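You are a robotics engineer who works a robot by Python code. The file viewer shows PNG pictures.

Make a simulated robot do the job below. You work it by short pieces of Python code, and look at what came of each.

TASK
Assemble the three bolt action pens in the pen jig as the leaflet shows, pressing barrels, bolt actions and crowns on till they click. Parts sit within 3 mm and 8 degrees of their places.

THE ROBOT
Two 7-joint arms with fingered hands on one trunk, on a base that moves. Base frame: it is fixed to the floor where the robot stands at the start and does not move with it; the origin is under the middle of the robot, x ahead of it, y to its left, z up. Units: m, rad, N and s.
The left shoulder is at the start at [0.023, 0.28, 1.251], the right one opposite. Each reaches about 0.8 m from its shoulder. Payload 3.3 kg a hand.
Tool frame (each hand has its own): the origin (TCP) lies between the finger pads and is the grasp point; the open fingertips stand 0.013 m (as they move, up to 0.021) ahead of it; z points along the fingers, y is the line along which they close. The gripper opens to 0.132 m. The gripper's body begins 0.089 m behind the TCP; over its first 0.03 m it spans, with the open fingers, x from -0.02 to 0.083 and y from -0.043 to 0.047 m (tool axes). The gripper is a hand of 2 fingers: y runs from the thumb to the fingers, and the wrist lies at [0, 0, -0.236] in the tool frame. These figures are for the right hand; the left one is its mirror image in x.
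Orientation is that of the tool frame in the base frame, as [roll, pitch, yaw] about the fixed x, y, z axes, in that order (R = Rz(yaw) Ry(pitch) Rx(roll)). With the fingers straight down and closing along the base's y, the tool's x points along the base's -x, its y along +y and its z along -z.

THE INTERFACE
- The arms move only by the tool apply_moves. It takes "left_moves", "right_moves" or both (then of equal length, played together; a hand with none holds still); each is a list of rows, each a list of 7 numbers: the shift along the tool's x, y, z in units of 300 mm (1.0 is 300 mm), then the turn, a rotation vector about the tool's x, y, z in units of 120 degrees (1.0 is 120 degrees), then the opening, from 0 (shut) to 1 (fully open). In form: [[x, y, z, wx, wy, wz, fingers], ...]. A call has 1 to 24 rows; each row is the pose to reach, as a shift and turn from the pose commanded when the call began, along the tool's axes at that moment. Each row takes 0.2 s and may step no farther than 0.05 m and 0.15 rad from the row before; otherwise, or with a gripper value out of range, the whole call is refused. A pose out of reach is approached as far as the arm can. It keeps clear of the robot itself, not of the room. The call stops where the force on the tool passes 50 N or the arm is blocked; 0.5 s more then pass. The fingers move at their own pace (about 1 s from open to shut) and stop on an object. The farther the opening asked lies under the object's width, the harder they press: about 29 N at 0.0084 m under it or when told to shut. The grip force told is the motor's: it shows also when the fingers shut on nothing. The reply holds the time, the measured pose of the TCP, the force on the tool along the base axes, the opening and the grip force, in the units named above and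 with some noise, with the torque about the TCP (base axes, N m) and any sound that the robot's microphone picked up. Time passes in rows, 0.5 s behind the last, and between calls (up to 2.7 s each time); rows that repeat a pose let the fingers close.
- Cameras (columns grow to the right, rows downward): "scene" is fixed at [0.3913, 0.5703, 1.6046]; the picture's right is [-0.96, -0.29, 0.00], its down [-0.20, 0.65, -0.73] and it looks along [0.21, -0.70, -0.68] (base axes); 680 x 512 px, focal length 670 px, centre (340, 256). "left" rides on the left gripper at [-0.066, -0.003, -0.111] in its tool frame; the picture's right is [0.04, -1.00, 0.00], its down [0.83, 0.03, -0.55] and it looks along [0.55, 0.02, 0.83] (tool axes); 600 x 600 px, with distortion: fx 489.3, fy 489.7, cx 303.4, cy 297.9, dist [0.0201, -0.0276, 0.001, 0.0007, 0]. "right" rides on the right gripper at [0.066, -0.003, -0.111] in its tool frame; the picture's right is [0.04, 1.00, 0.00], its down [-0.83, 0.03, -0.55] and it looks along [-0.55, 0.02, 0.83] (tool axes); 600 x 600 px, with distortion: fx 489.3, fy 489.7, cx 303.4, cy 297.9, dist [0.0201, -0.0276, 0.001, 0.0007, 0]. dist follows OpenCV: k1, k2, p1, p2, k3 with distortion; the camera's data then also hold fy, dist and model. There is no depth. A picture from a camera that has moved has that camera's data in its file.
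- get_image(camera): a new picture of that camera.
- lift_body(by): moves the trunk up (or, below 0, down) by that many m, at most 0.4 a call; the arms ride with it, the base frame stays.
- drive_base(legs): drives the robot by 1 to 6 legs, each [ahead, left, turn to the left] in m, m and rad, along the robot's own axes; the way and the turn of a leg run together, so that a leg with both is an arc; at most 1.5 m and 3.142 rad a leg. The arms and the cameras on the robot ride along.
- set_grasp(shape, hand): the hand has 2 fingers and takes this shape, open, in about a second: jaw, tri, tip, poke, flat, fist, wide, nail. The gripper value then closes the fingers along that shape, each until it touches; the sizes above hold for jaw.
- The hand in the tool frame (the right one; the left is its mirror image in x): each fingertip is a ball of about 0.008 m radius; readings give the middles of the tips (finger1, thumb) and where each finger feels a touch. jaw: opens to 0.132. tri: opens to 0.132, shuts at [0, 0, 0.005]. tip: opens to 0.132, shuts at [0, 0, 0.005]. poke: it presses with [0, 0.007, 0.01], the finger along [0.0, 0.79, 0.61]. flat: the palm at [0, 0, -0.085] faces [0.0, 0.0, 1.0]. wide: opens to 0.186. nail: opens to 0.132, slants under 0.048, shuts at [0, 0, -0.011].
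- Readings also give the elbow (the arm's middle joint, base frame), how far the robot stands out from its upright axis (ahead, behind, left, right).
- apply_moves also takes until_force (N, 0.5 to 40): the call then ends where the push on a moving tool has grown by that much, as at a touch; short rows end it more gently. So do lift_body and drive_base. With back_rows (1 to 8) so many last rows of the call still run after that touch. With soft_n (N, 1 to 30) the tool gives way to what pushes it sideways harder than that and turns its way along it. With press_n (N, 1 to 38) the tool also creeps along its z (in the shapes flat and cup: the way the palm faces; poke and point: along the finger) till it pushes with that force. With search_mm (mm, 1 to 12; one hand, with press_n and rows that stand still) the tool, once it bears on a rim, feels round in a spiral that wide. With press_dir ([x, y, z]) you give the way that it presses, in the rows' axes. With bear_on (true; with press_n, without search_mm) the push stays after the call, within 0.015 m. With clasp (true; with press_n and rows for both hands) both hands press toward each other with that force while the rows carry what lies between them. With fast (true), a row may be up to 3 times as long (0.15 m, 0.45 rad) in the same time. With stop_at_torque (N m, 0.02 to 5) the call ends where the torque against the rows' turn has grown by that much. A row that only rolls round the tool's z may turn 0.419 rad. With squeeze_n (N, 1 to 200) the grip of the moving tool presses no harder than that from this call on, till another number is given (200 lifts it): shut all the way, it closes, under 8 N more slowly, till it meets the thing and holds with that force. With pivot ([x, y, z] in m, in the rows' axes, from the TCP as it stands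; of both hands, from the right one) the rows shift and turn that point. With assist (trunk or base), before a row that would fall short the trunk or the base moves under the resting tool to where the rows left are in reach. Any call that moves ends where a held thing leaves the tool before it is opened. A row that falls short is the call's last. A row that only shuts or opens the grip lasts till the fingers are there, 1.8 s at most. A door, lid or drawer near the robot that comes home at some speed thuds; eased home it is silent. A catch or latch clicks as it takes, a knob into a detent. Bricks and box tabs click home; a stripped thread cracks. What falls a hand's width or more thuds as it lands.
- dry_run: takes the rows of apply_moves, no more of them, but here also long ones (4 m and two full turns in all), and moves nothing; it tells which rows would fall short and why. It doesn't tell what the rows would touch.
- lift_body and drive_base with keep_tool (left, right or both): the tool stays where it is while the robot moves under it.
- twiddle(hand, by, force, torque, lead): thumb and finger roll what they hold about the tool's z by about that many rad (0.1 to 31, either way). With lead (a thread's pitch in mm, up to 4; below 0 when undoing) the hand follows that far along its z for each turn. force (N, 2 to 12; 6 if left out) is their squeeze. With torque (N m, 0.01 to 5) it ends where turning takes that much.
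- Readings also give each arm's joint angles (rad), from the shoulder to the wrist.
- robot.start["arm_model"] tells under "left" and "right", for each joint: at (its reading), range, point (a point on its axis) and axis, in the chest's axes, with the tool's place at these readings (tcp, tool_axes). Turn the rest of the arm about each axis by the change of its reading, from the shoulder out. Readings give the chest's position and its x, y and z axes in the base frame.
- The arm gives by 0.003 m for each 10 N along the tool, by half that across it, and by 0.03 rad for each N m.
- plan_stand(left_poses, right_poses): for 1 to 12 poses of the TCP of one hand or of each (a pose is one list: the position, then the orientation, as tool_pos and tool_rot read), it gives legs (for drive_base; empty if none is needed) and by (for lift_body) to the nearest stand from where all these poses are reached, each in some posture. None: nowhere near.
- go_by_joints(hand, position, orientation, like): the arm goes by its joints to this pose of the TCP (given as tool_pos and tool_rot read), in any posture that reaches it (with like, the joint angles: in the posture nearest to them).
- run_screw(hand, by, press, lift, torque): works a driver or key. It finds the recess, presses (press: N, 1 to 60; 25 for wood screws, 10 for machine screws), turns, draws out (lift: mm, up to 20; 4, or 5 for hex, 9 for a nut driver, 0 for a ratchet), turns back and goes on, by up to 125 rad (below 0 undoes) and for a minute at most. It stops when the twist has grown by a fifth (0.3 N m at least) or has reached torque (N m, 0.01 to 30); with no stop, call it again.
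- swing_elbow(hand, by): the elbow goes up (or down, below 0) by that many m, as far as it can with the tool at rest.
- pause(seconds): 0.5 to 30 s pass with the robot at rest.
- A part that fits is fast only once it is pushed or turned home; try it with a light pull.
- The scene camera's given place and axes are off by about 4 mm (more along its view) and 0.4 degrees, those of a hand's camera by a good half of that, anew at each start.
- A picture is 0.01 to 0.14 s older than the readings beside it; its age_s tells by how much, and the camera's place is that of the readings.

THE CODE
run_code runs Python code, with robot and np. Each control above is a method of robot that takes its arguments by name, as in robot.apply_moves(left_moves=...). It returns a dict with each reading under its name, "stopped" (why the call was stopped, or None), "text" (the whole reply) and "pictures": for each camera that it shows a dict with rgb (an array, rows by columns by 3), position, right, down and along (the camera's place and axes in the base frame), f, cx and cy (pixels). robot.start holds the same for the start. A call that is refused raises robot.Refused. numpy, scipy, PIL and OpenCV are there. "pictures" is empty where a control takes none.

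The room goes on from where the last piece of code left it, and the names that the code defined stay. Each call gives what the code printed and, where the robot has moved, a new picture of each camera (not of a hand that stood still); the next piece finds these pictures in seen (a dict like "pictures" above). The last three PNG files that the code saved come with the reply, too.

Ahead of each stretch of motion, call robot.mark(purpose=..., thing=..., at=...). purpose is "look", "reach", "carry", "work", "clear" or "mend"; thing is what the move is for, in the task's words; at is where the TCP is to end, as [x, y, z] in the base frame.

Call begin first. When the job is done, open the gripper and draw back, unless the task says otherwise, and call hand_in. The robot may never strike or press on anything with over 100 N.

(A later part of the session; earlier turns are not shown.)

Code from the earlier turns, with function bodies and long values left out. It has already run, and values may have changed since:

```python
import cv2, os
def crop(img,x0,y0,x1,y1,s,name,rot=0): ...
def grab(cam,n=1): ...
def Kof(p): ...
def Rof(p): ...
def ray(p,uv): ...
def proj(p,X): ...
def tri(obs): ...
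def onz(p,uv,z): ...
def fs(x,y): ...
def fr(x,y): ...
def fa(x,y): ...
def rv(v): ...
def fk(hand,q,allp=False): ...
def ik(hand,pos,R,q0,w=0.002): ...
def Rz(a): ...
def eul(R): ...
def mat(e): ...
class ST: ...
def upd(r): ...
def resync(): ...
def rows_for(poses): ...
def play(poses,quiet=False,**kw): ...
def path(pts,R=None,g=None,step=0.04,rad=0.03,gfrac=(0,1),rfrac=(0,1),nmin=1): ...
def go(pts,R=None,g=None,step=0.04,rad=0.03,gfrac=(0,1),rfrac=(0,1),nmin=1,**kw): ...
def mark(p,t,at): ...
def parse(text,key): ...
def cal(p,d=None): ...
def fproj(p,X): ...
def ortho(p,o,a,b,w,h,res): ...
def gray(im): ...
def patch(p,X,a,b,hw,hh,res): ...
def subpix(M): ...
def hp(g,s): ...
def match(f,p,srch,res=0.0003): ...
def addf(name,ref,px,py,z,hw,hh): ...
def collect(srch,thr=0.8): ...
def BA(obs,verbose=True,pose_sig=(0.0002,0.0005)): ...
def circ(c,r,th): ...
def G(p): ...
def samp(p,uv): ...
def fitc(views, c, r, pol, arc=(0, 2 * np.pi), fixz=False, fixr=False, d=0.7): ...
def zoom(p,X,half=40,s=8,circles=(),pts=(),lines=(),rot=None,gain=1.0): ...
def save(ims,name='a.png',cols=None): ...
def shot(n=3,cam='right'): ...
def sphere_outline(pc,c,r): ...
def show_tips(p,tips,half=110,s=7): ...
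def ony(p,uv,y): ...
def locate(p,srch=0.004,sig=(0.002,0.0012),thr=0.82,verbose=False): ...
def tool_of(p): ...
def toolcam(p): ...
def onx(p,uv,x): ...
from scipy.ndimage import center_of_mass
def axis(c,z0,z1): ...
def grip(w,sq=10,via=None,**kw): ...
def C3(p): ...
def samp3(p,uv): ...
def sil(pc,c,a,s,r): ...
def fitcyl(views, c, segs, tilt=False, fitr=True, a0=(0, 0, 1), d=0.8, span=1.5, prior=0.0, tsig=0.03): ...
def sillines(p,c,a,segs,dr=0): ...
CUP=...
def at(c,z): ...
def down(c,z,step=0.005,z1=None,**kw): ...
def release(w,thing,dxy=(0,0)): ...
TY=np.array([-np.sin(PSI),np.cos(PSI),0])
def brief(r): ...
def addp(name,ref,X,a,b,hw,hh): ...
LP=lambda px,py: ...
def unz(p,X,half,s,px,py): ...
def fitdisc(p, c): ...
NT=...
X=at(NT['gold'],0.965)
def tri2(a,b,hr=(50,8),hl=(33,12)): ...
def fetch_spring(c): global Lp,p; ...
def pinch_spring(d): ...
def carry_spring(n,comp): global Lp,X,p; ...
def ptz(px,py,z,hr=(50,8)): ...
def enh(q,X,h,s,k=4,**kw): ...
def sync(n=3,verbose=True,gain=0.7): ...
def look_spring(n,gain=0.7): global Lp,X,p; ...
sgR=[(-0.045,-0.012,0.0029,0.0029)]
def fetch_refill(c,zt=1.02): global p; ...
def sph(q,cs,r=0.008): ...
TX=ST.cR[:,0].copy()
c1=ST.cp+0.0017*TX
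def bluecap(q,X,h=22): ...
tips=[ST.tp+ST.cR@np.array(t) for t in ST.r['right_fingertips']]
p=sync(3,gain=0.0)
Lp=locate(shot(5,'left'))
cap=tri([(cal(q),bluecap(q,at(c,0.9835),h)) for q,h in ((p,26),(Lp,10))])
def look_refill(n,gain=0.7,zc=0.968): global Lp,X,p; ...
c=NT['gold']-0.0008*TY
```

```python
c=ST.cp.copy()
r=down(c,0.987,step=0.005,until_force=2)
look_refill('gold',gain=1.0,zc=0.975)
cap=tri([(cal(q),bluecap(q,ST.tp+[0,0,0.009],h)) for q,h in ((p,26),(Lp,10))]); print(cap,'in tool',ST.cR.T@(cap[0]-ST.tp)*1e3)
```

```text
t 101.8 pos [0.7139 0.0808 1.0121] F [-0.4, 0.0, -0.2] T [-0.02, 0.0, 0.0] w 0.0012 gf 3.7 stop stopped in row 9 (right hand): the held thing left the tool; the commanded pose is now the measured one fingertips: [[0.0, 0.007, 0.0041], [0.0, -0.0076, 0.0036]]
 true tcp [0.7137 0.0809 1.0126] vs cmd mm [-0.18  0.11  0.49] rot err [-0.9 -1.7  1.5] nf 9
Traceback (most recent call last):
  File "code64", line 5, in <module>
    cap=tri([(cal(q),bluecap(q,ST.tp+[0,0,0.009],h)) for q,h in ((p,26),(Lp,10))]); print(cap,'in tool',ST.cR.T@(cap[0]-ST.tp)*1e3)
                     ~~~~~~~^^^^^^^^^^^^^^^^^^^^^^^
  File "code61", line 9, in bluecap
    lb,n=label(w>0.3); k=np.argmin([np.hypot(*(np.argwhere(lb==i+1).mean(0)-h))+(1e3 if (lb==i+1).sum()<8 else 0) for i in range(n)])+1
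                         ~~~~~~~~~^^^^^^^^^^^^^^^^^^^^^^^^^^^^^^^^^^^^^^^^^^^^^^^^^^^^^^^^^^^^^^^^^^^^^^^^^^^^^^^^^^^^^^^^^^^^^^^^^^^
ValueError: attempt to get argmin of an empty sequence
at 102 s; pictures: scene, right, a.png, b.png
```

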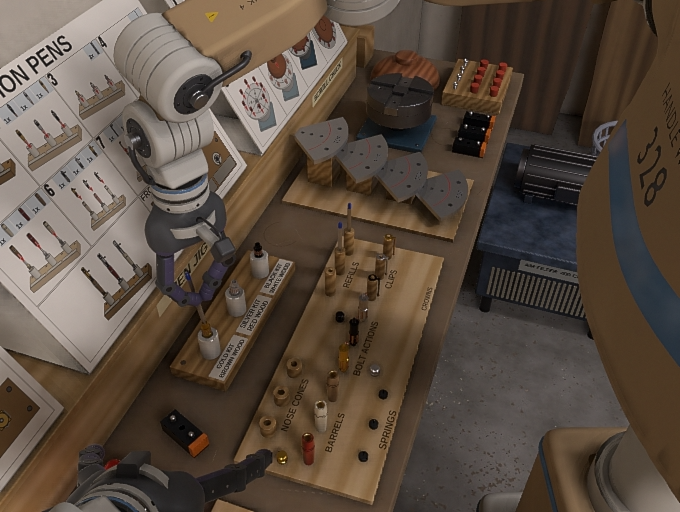

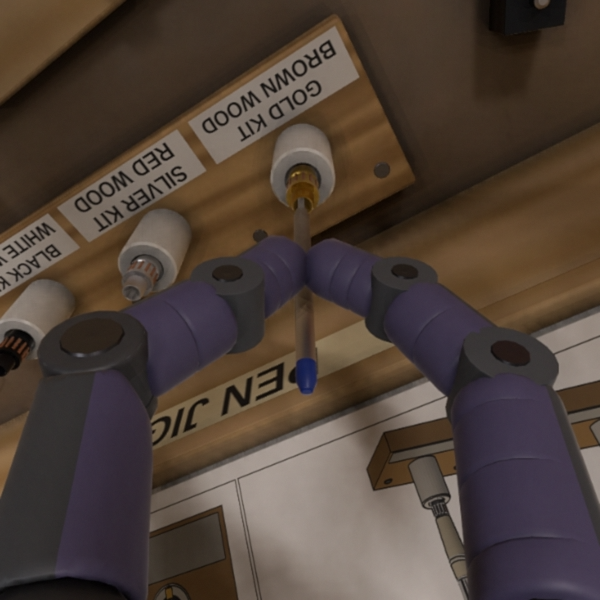

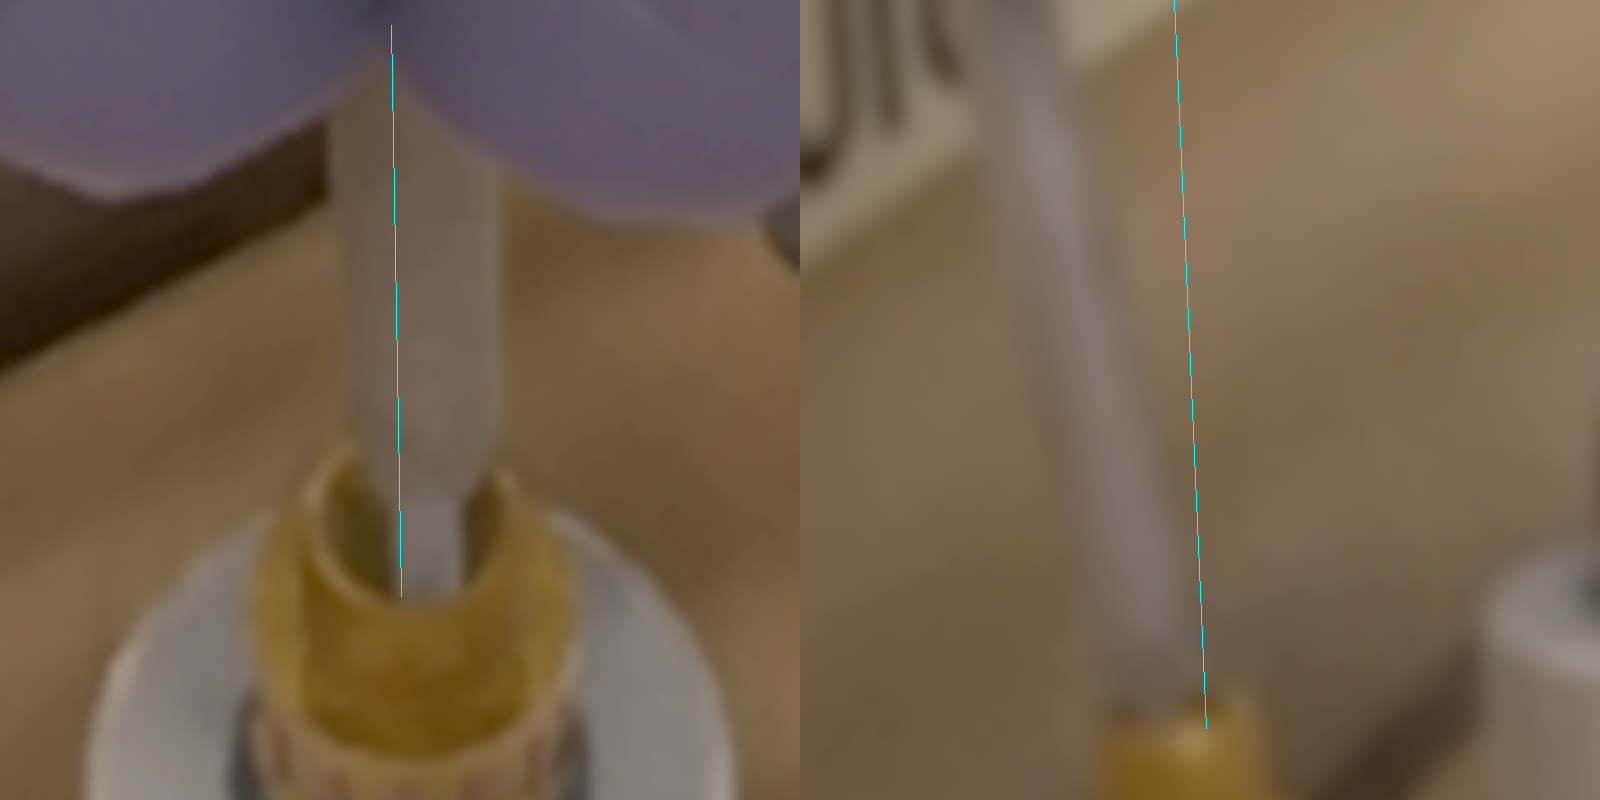

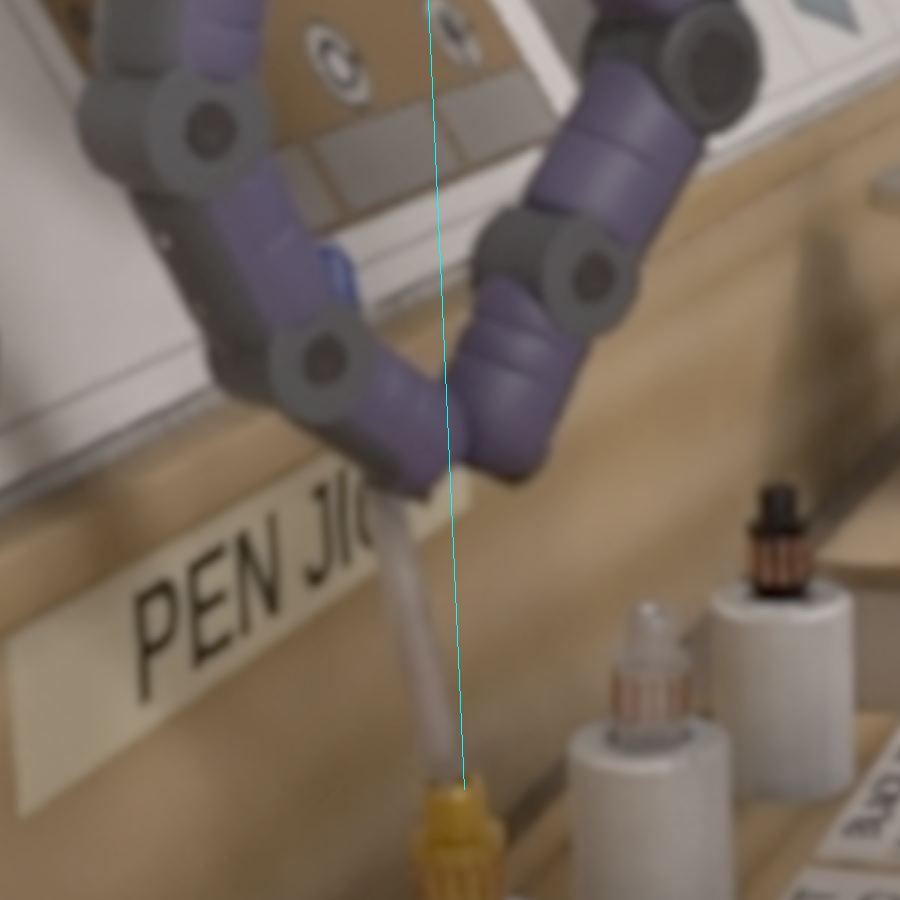

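```python
Sp=locate(shot(5,'scene'))
Xb=at(NT['gold'],1.005)
topR=(306.5,387); 
g0=tri([(cal(p),np.array([306.5,374.])),(cal(Lp),unz(Lp,Xb,75,6,333,280))]); print(g0)
cap=tri([(cal(p),bluecap(p,g0[0],30)),(cal(Lp),unz(Lp,Xb,75,6,333,280))]); print(cap)
sh=tri([(cal(p),unz(p,X,40,10,425,440)),(cal(Lp),unz(Lp,X,25,16,1148-800,670))]); print(sh)
a=cap[0]-sh[0]; a/=np.linalg.norm(a); print(a)
o=fitcyl([p,Lp],sh[0],[[(0.004,0.025,.0029,.0029),(0.052,0.060,.0029,.0029)],[(0.004,0.035,.0029,.0029)]],tilt=True,a0=a,span=0,fitr=False); print(o)
sgx=[(0.004,0.07,.0029,.0029)]
save([zoom(q,sh[0]+a*0.035,h,s_,pts=[cap[0]],lines=sillines(q,o[0],o[1],sgx),gain=1.5) for q,h,s_ in [(p,110,3),(Lp,55,6),(Sp,33,10)]])
```

```text
(array([0.7347, 0.0687, 1.0248]), [0.00019866099777708768, 0.00019866099777701525])
(array([0.7349, 0.0685, 1.0248]), [0.00015550826026771485, 0.00015550826026759437])
(array([0.7188, 0.0773, 0.9588]), [0.0001410259176508042, 0.0001410259176507503])
[ 0.234  -0.1293  0.9636]
(array([0.7194, 0.0769, 0.9588]), array([ 0.2178, -0.1199,  0.9686]), 0, np.float64(3.606618812787595))
at 102 s; pictures: a.png
```

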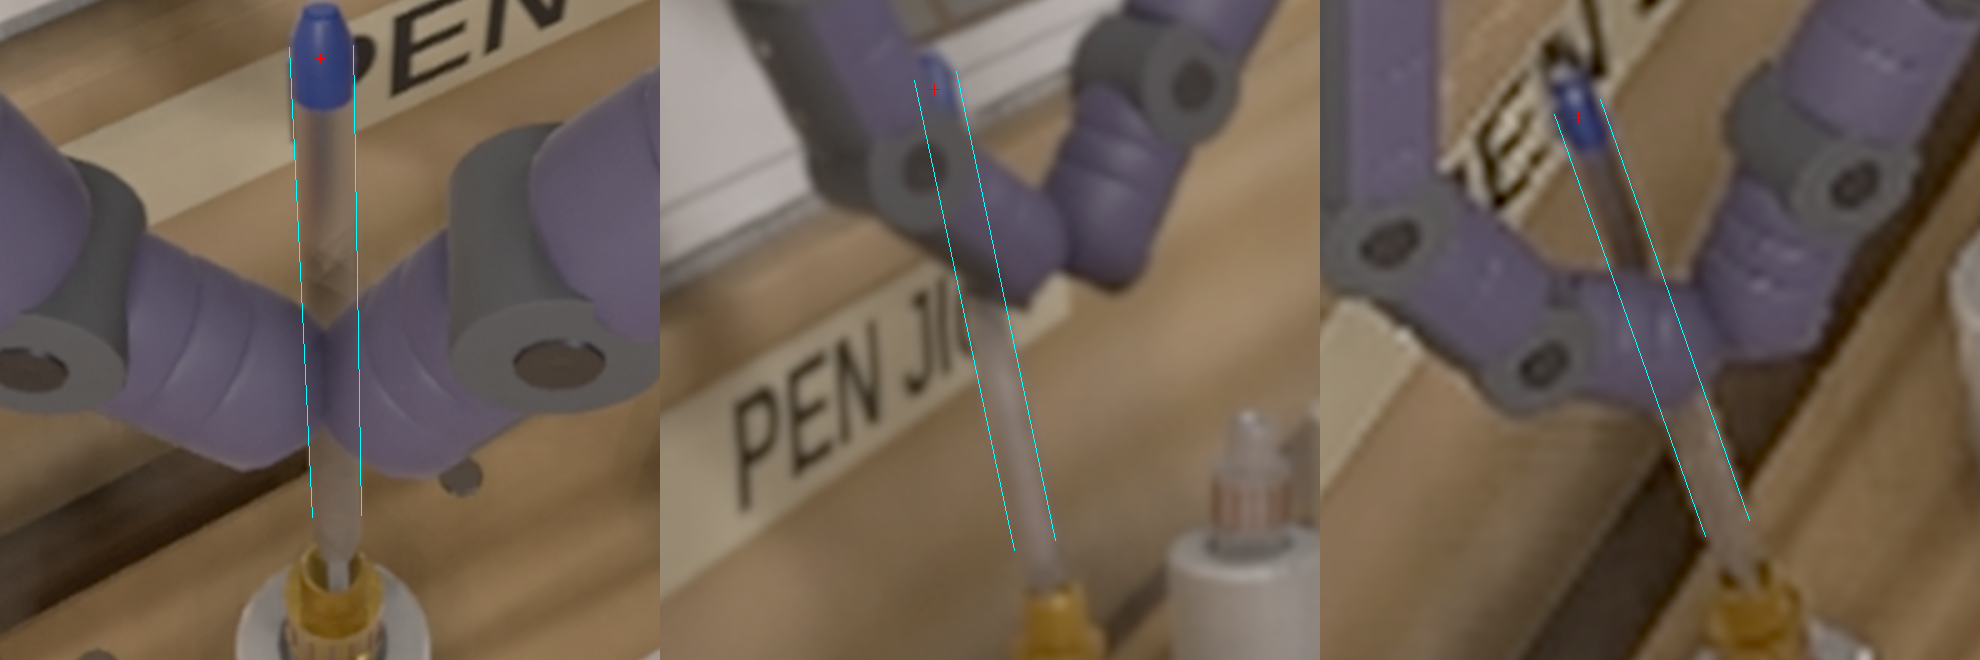

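```python
ax0,ad=o[0],o[1]
gp=ax0+ad*(1.008-ax0[2])/ad[2]
tgt=gp+[0,0,0.0047]-0.0007*TY
mark('mend','refill',tgt)
c0=ST.cp.copy(); g=0.012/0.132
r=play([(c0,ST.cR,g),(c0+(tgt-c0)*0.15,ST.cR,g),(c0+(tgt-c0)*0.5,ST.cR,g),(c0+(tgt-c0)*0.85,ST.cR,g),(tgt,ST.cR,g)])
p=sync(4,gain=0.5); Lp=locate(shot(5,'left'))
o2=fitcyl([p,Lp],ax0,[[(0.004,0.060,.0029,.0029)],[(0.004,0.035,.0029,.0029),(0.064,0.07,.0029,.0029)]],tilt=True,a0=ad,span=0,fitr=False); print(o2)
def off_axis(c,a,zb=0.0047):
    B=ST.tp+ST.cR@[0,0,zb]; q=c+a*((B-c)@a); return ST.cR.T@(q-B)*1e3
print(off_axis(o2[0],o2[1]))
save([zoom(q,gp,h,s_,pts=[ST.tp+ST.cR@[0,0,0.0047]],lines=sillines(q,o2[0],o2[1],sgx),gain=1.5) for q,h,s_ in [(p,100,4),(Lp,50,8)]])
```

```text
t 104.7 pos [0.731  0.0693 1.0121] F [0.2, 0.2, 0.2] T [-0.03, -0.01, 0.0] w 0.0116 gf 0.1 stop None fingertips: [[-0.0002, 0.0141, 0.0054], [-0.0007, -0.0146, 0.0054]]
 true tcp [0.7312 0.0705 1.0125] vs cmd mm [ 1.15  0.27 -0.23] rot err [-1.2 -1.2  1.6] nf 9
(array([0.7193, 0.077 , 0.9588]), array([ 0.2231, -0.1224,  0.9671]), 0, np.float64(4.6439871220775855))
[ 0.612  -0.1326 -0.1648]
at 105 s; pictures: scene, right, a.png
```

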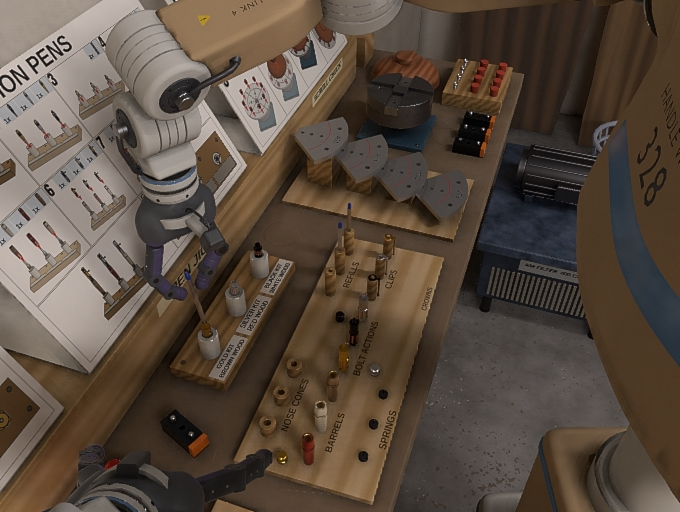

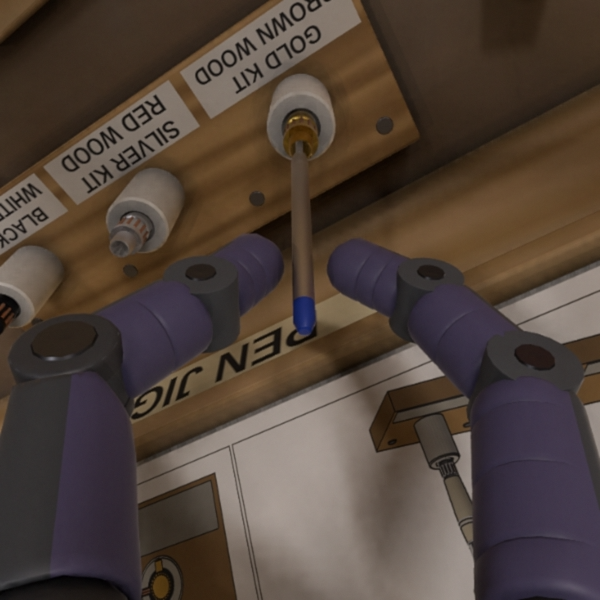

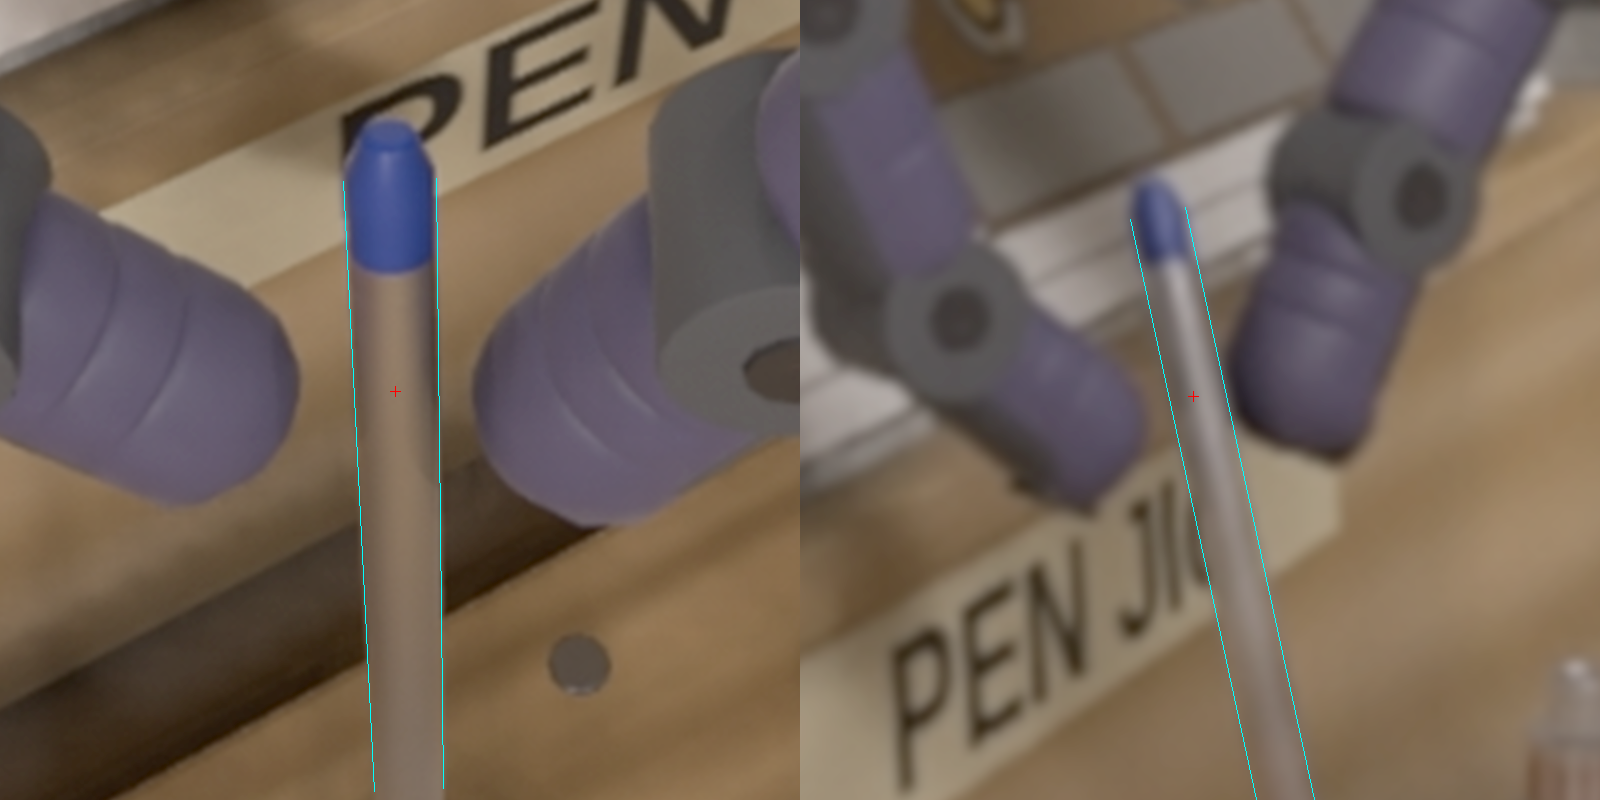

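```python
r=play([(ST.cp,ST.cR,0.0)],squeeze_n=5)
p=sync(4,gain=0.0); Lp=locate(shot(5,'left'))
o2=fitcyl([p,Lp],ax0,[[(0.004,0.035,.0029,.0029),(0.058,0.066,.0029,.0029)],[(0.004,0.035,.0029,.0029),(0.064,0.07,.0029,.0029)]],tilt=True,a0=ad,span=0,fitr=False); print(o2)
print(off_axis(o2[0],o2[1]))
save([zoom(q,gp,h,s_,pts=[ST.tp+ST.cR@[0,0,0.0047]],lines=sillines(q,o2[0],o2[1],sgx),gain=1.5) for q,h,s_ in [(p,100,4),(Lp,50,8)]])
```

```text
t 105.6 pos [0.7308 0.0698 1.0124] F [0.0, -0.2, 1.2] T [-0.01, -0.02, -0.01] w 0.0026 gf 5.2 stop None mean force: [0.0, -0.21, 0.01] | fingertips: [[-0.0005, 0.0087, 0.005], [-0.0005, -0.0086, 0.0041]] | touch: [[0.0015, 0.0036, 0.0044], [0.0009, -0.0032, 0.0036]]
 true tcp [0.731  0.0709 1.0128] vs cmd mm [0.35 0.51 0.2 ] rot err [-0.8 -0.6  1.9] nf 7
(array([0.7199, 0.077 , 0.9588]), array([ 0.2275, -0.1071,  0.9679]), 0, np.float64(4.749041623008909))
[-0.0355  0.7916  0.0498]
at 106 s; pictures: scene, right, a.png
```

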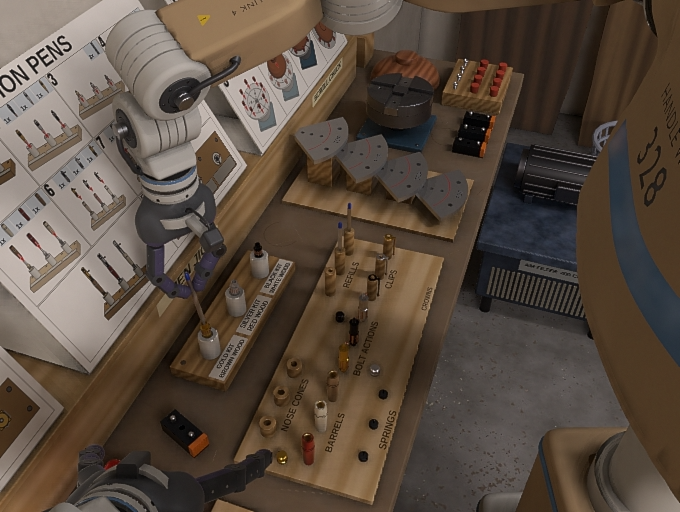

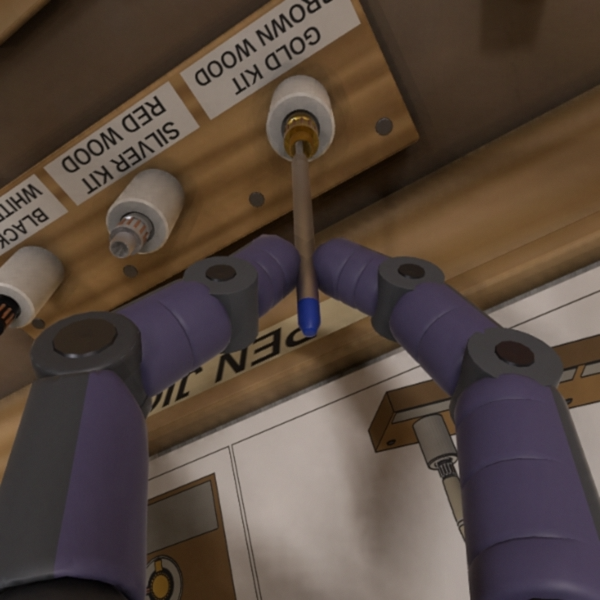

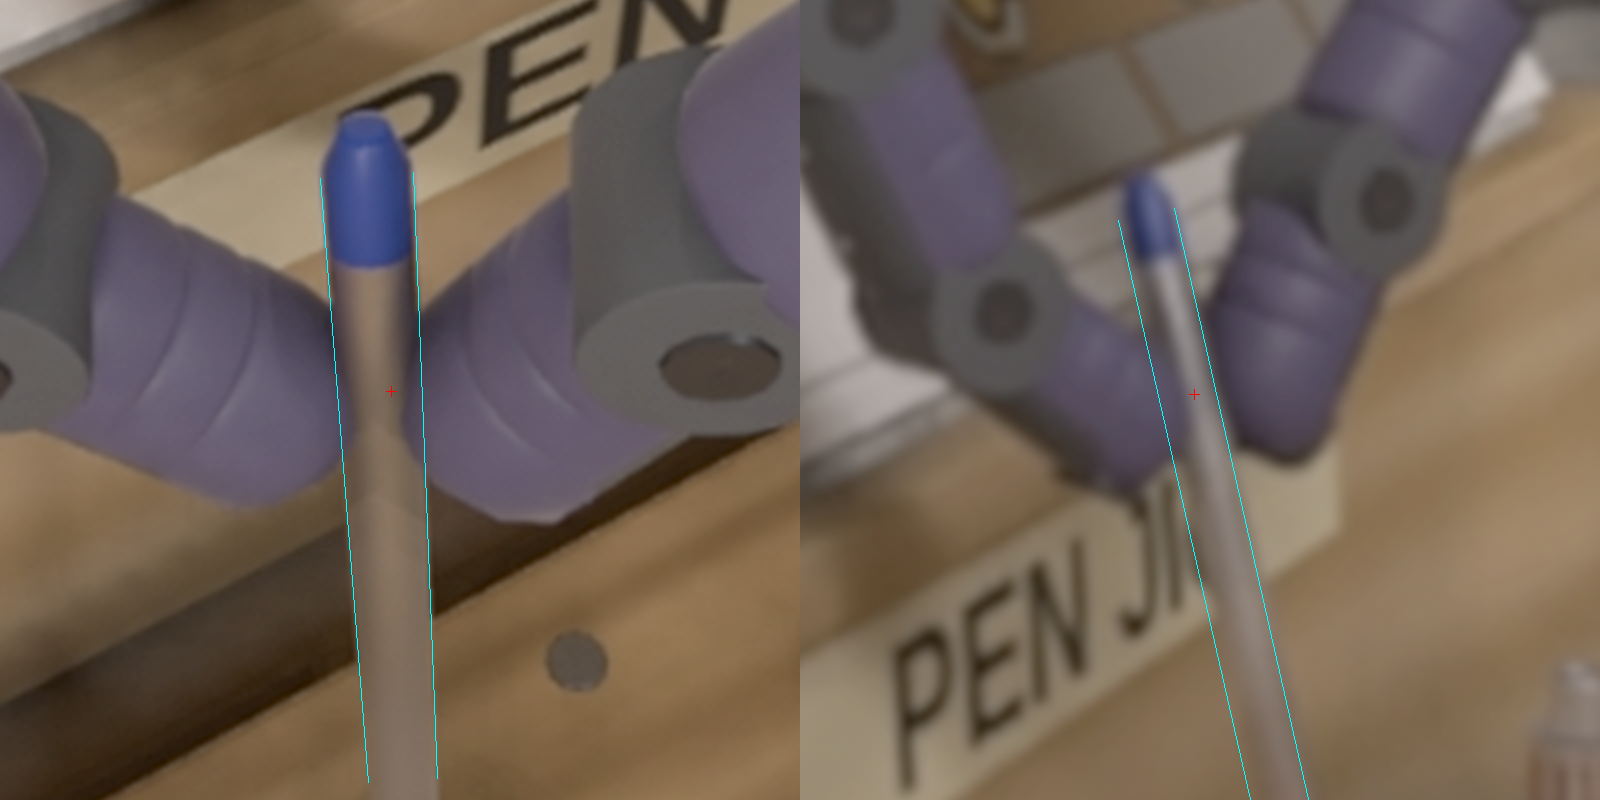

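```python
a=o2[1]; s0=o2[0]
w=np.cross(a,[0,0,1.]); w=w/np.linalg.norm(w)*np.arccos(a[2])
s1=at(CUP['gold'],0.9608)+[0.0004,-0.0003,0]
c0=ST.cp.copy(); R0_=ST.cR.copy(); poses=[]
for t in (0.25,0.6,0.88,1.0):
    Rt=rv(w*t); poses.append((s0+(s1-s0)*t+Rt@(c0-s0),Rt@R0_,0.0))
r=play(poses,squeeze_n=2.5)
NT['gold']=at(CUP['gold'],0.9574)
look_refill('gold',gain=0.6,zc=0.968)
```

```text
t 107.6 pos [0.7144 0.0774 1.0159] F [-1.4, 0.5, -0.9] T [0.0, 0.01, 0.01] w 0.0009 gf 2.9 stop None fingertips: [[-0.0005, 0.0087, 0.005], [-0.0004, -0.0089, 0.0051]] | touch: [[0.0011, 0.0029, 0.0051], [0.0009, -0.0028, 0.005]]
 true tcp [0.7141 0.0781 1.0161] vs cmd mm [ 0.01 -1.13  0.16] rot err [1.8 2.7 3. ] nf 7
at 108 s; pictures: scene, right, a.png, b.png
```

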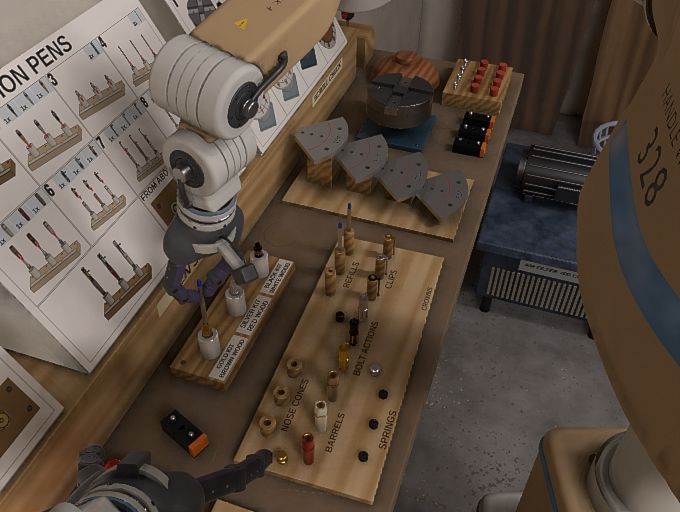

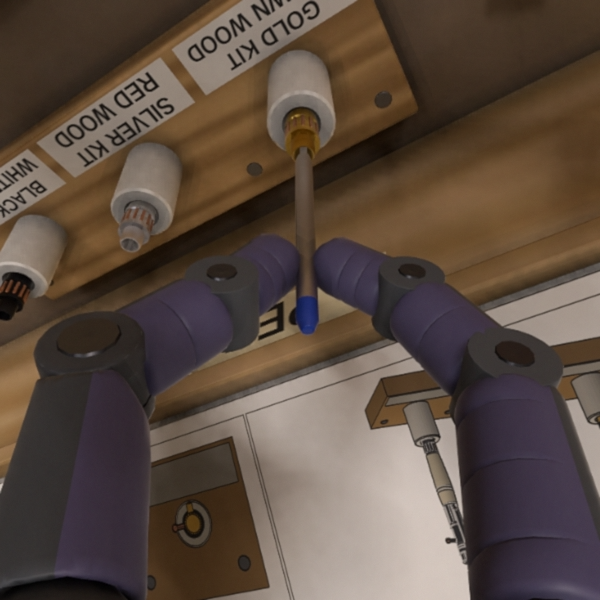

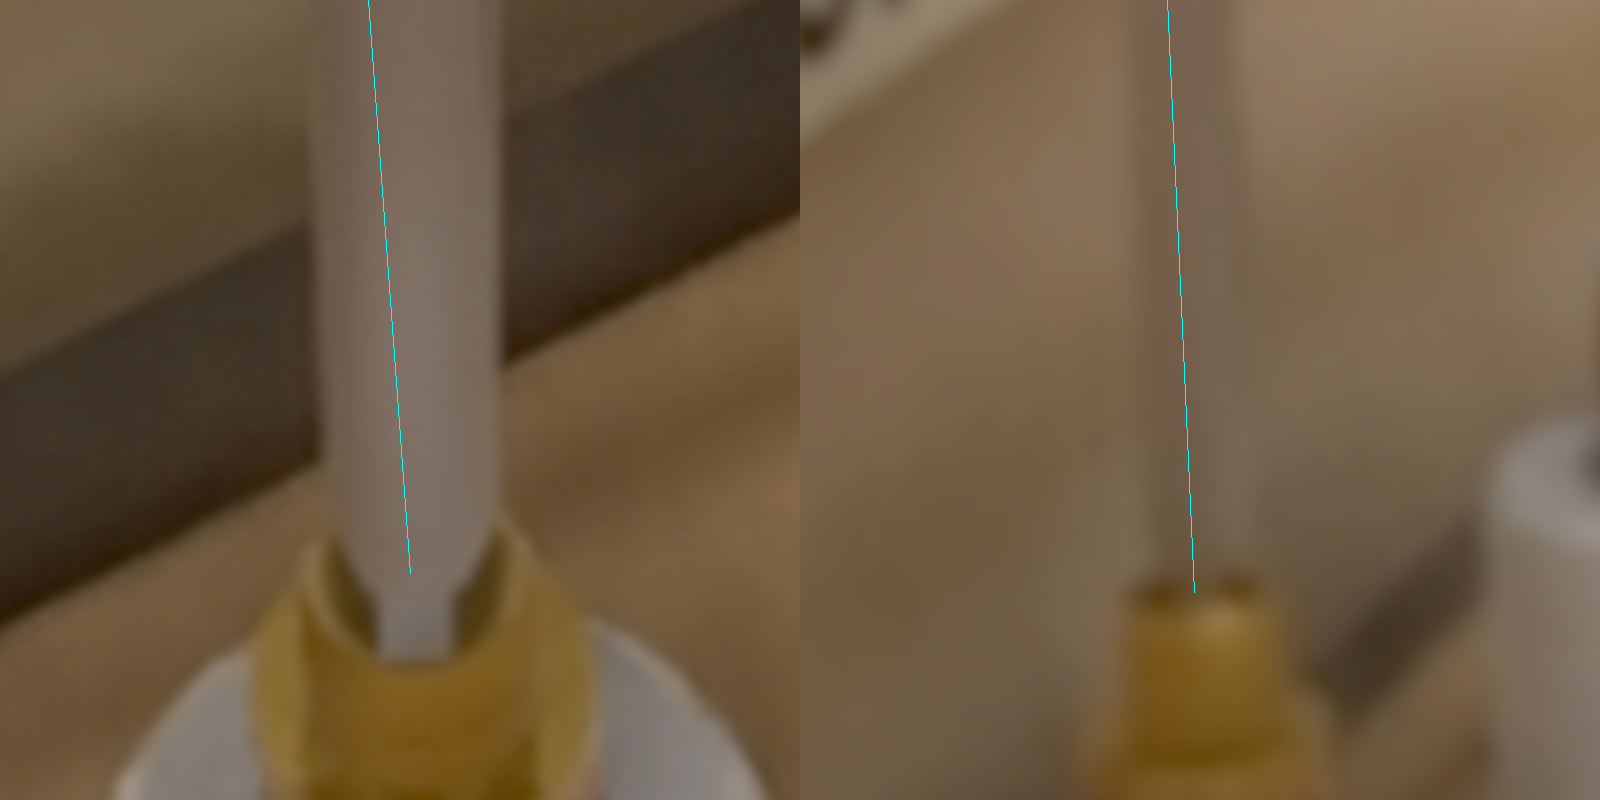

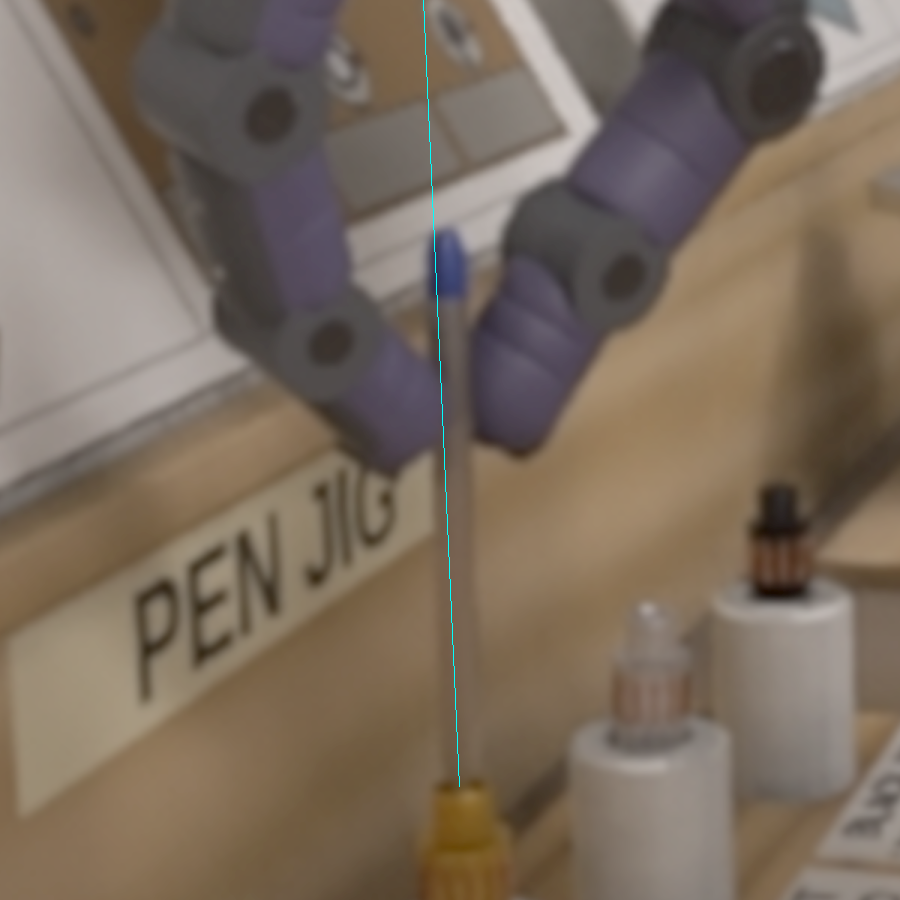

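```python
c=ST.cp+[0.0009,0.0004,0]
r=down(c,0.992,step=0.004)
look_refill('gold',gain=0.6,zc=0.975)
def capz(guess):
    cap=tri([(cal(q),bluecap(q,guess,h)) for q,h in ((p,40),(Lp,14))]); print('cap',cap); return cap[0]
capz(ST.tp+[0,0,0.012])
```

```text
t 109.3 pos [0.7147 0.0772 0.99  ] F [-0.8, -0.1, 0.7] T [-0.01, 0.0, 0.01] w 0.0009 gf 2.9 stop None fingertips: [[-0.0005, 0.0087, 0.005], [-0.0004, -0.0089, 0.0051]] | touch: [[0.0004, 0.0031, 0.0054], [0.0012, -0.0032, 0.005]]
 true tcp [0.7156 0.0781 0.9913] vs cmd mm [ 0.62 -0.8  -0.69] rot err [1.6 3.1 3.3] nf 8
cap (array([0.7167, 0.0782, 1.0041]), [0.00012332434950133994, 0.00012332434950115118])
at 109 s; pictures: scene, right, a.png, b.png
```

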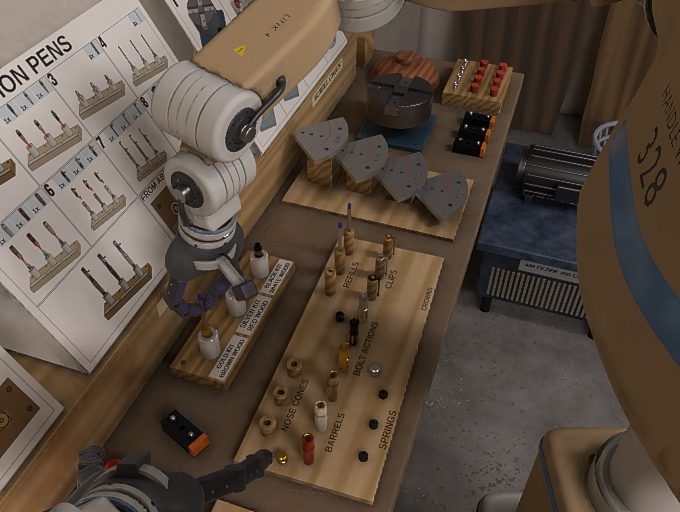

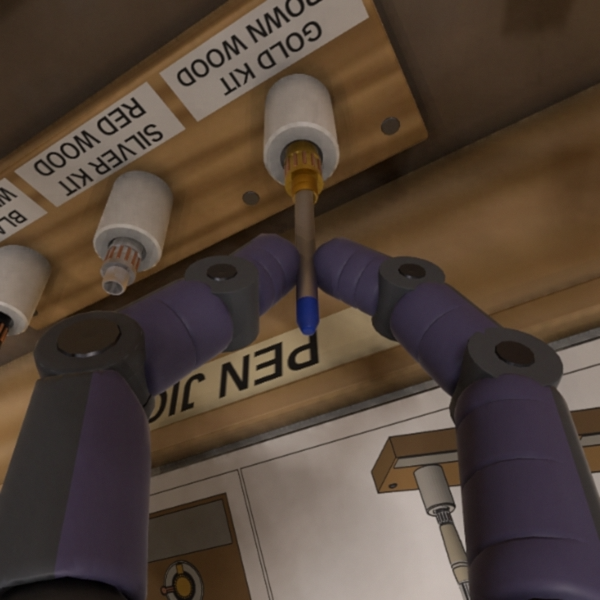

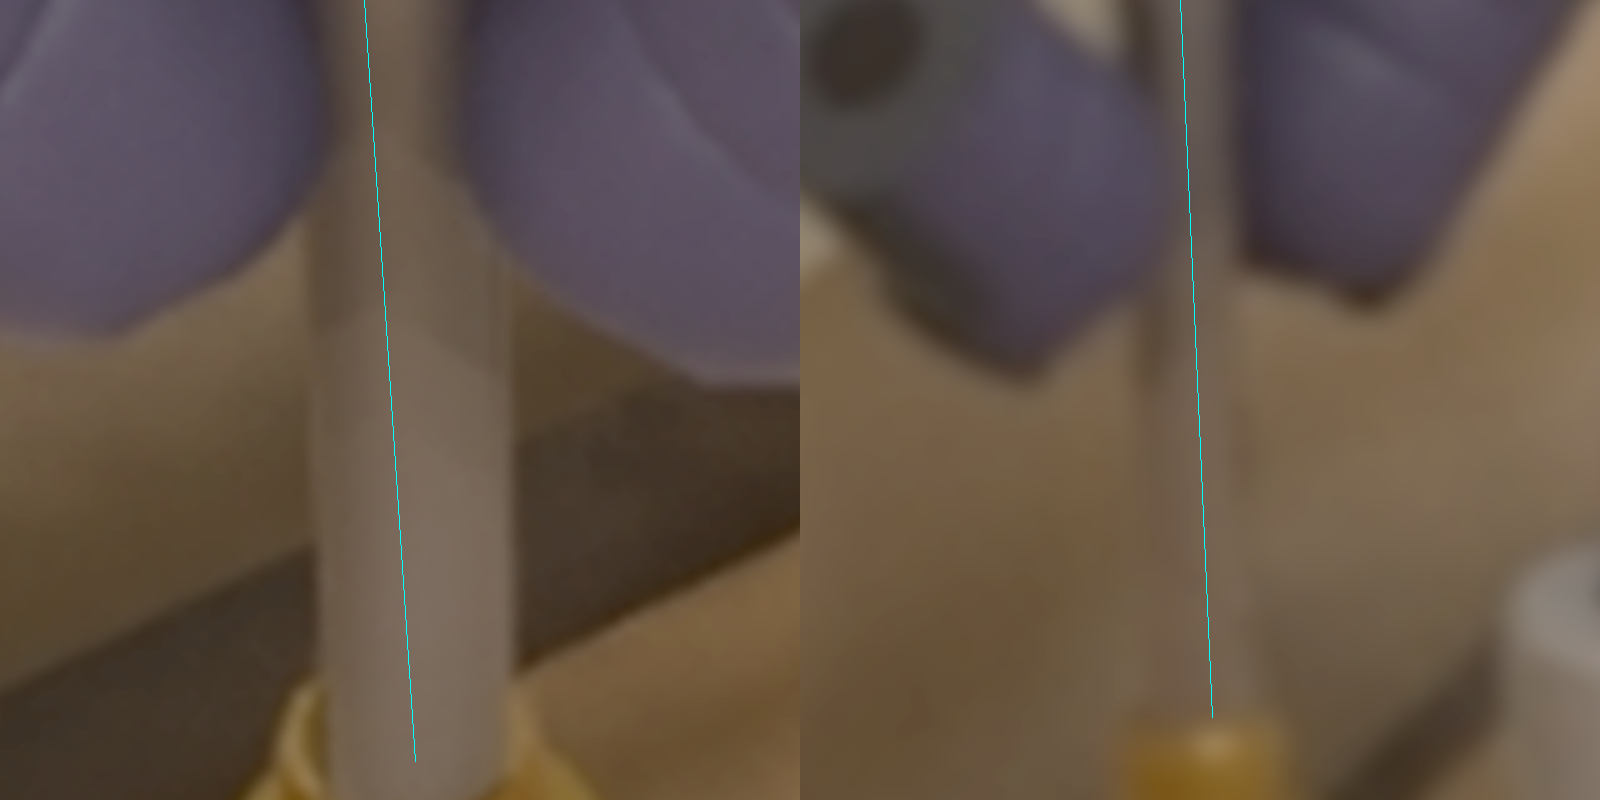

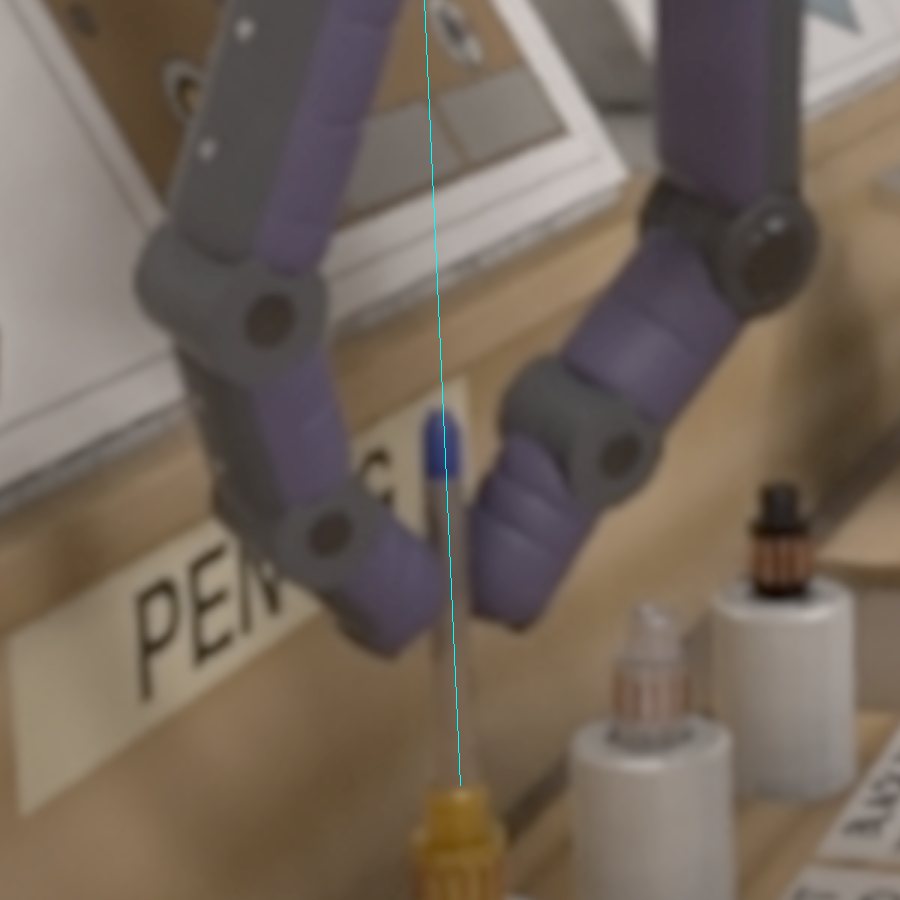

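```python
release(0.015,'refill')
look_refill('gold',gain=0.3,zc=0.975)
capz(ST.tp+[0,0,0.008])
```

```text
t 110.4 pos [0.7147 0.0771 0.99  ] F [0.1, 0.2, -0.6] T [0.01, 0.01, 0.02] w 0.0144 gf 0.0 stop None mean force: [0.04, -0.03, -0.16] | fingertips: [[0.0001, 0.0162, 0.0057], [0.0006, -0.016, 0.004]]
 true tcp [0.7156 0.078  0.9913] vs cmd mm [ 0.17 -0.48 -0.27] rot err [2.  2.8 3.1] nf 8
cap (array([0.7143, 0.0796, 0.9962]), [0.00027294697032241095, 0.0002729469703227549])
at 110 s; pictures: scene, right, a.png, b.png
```

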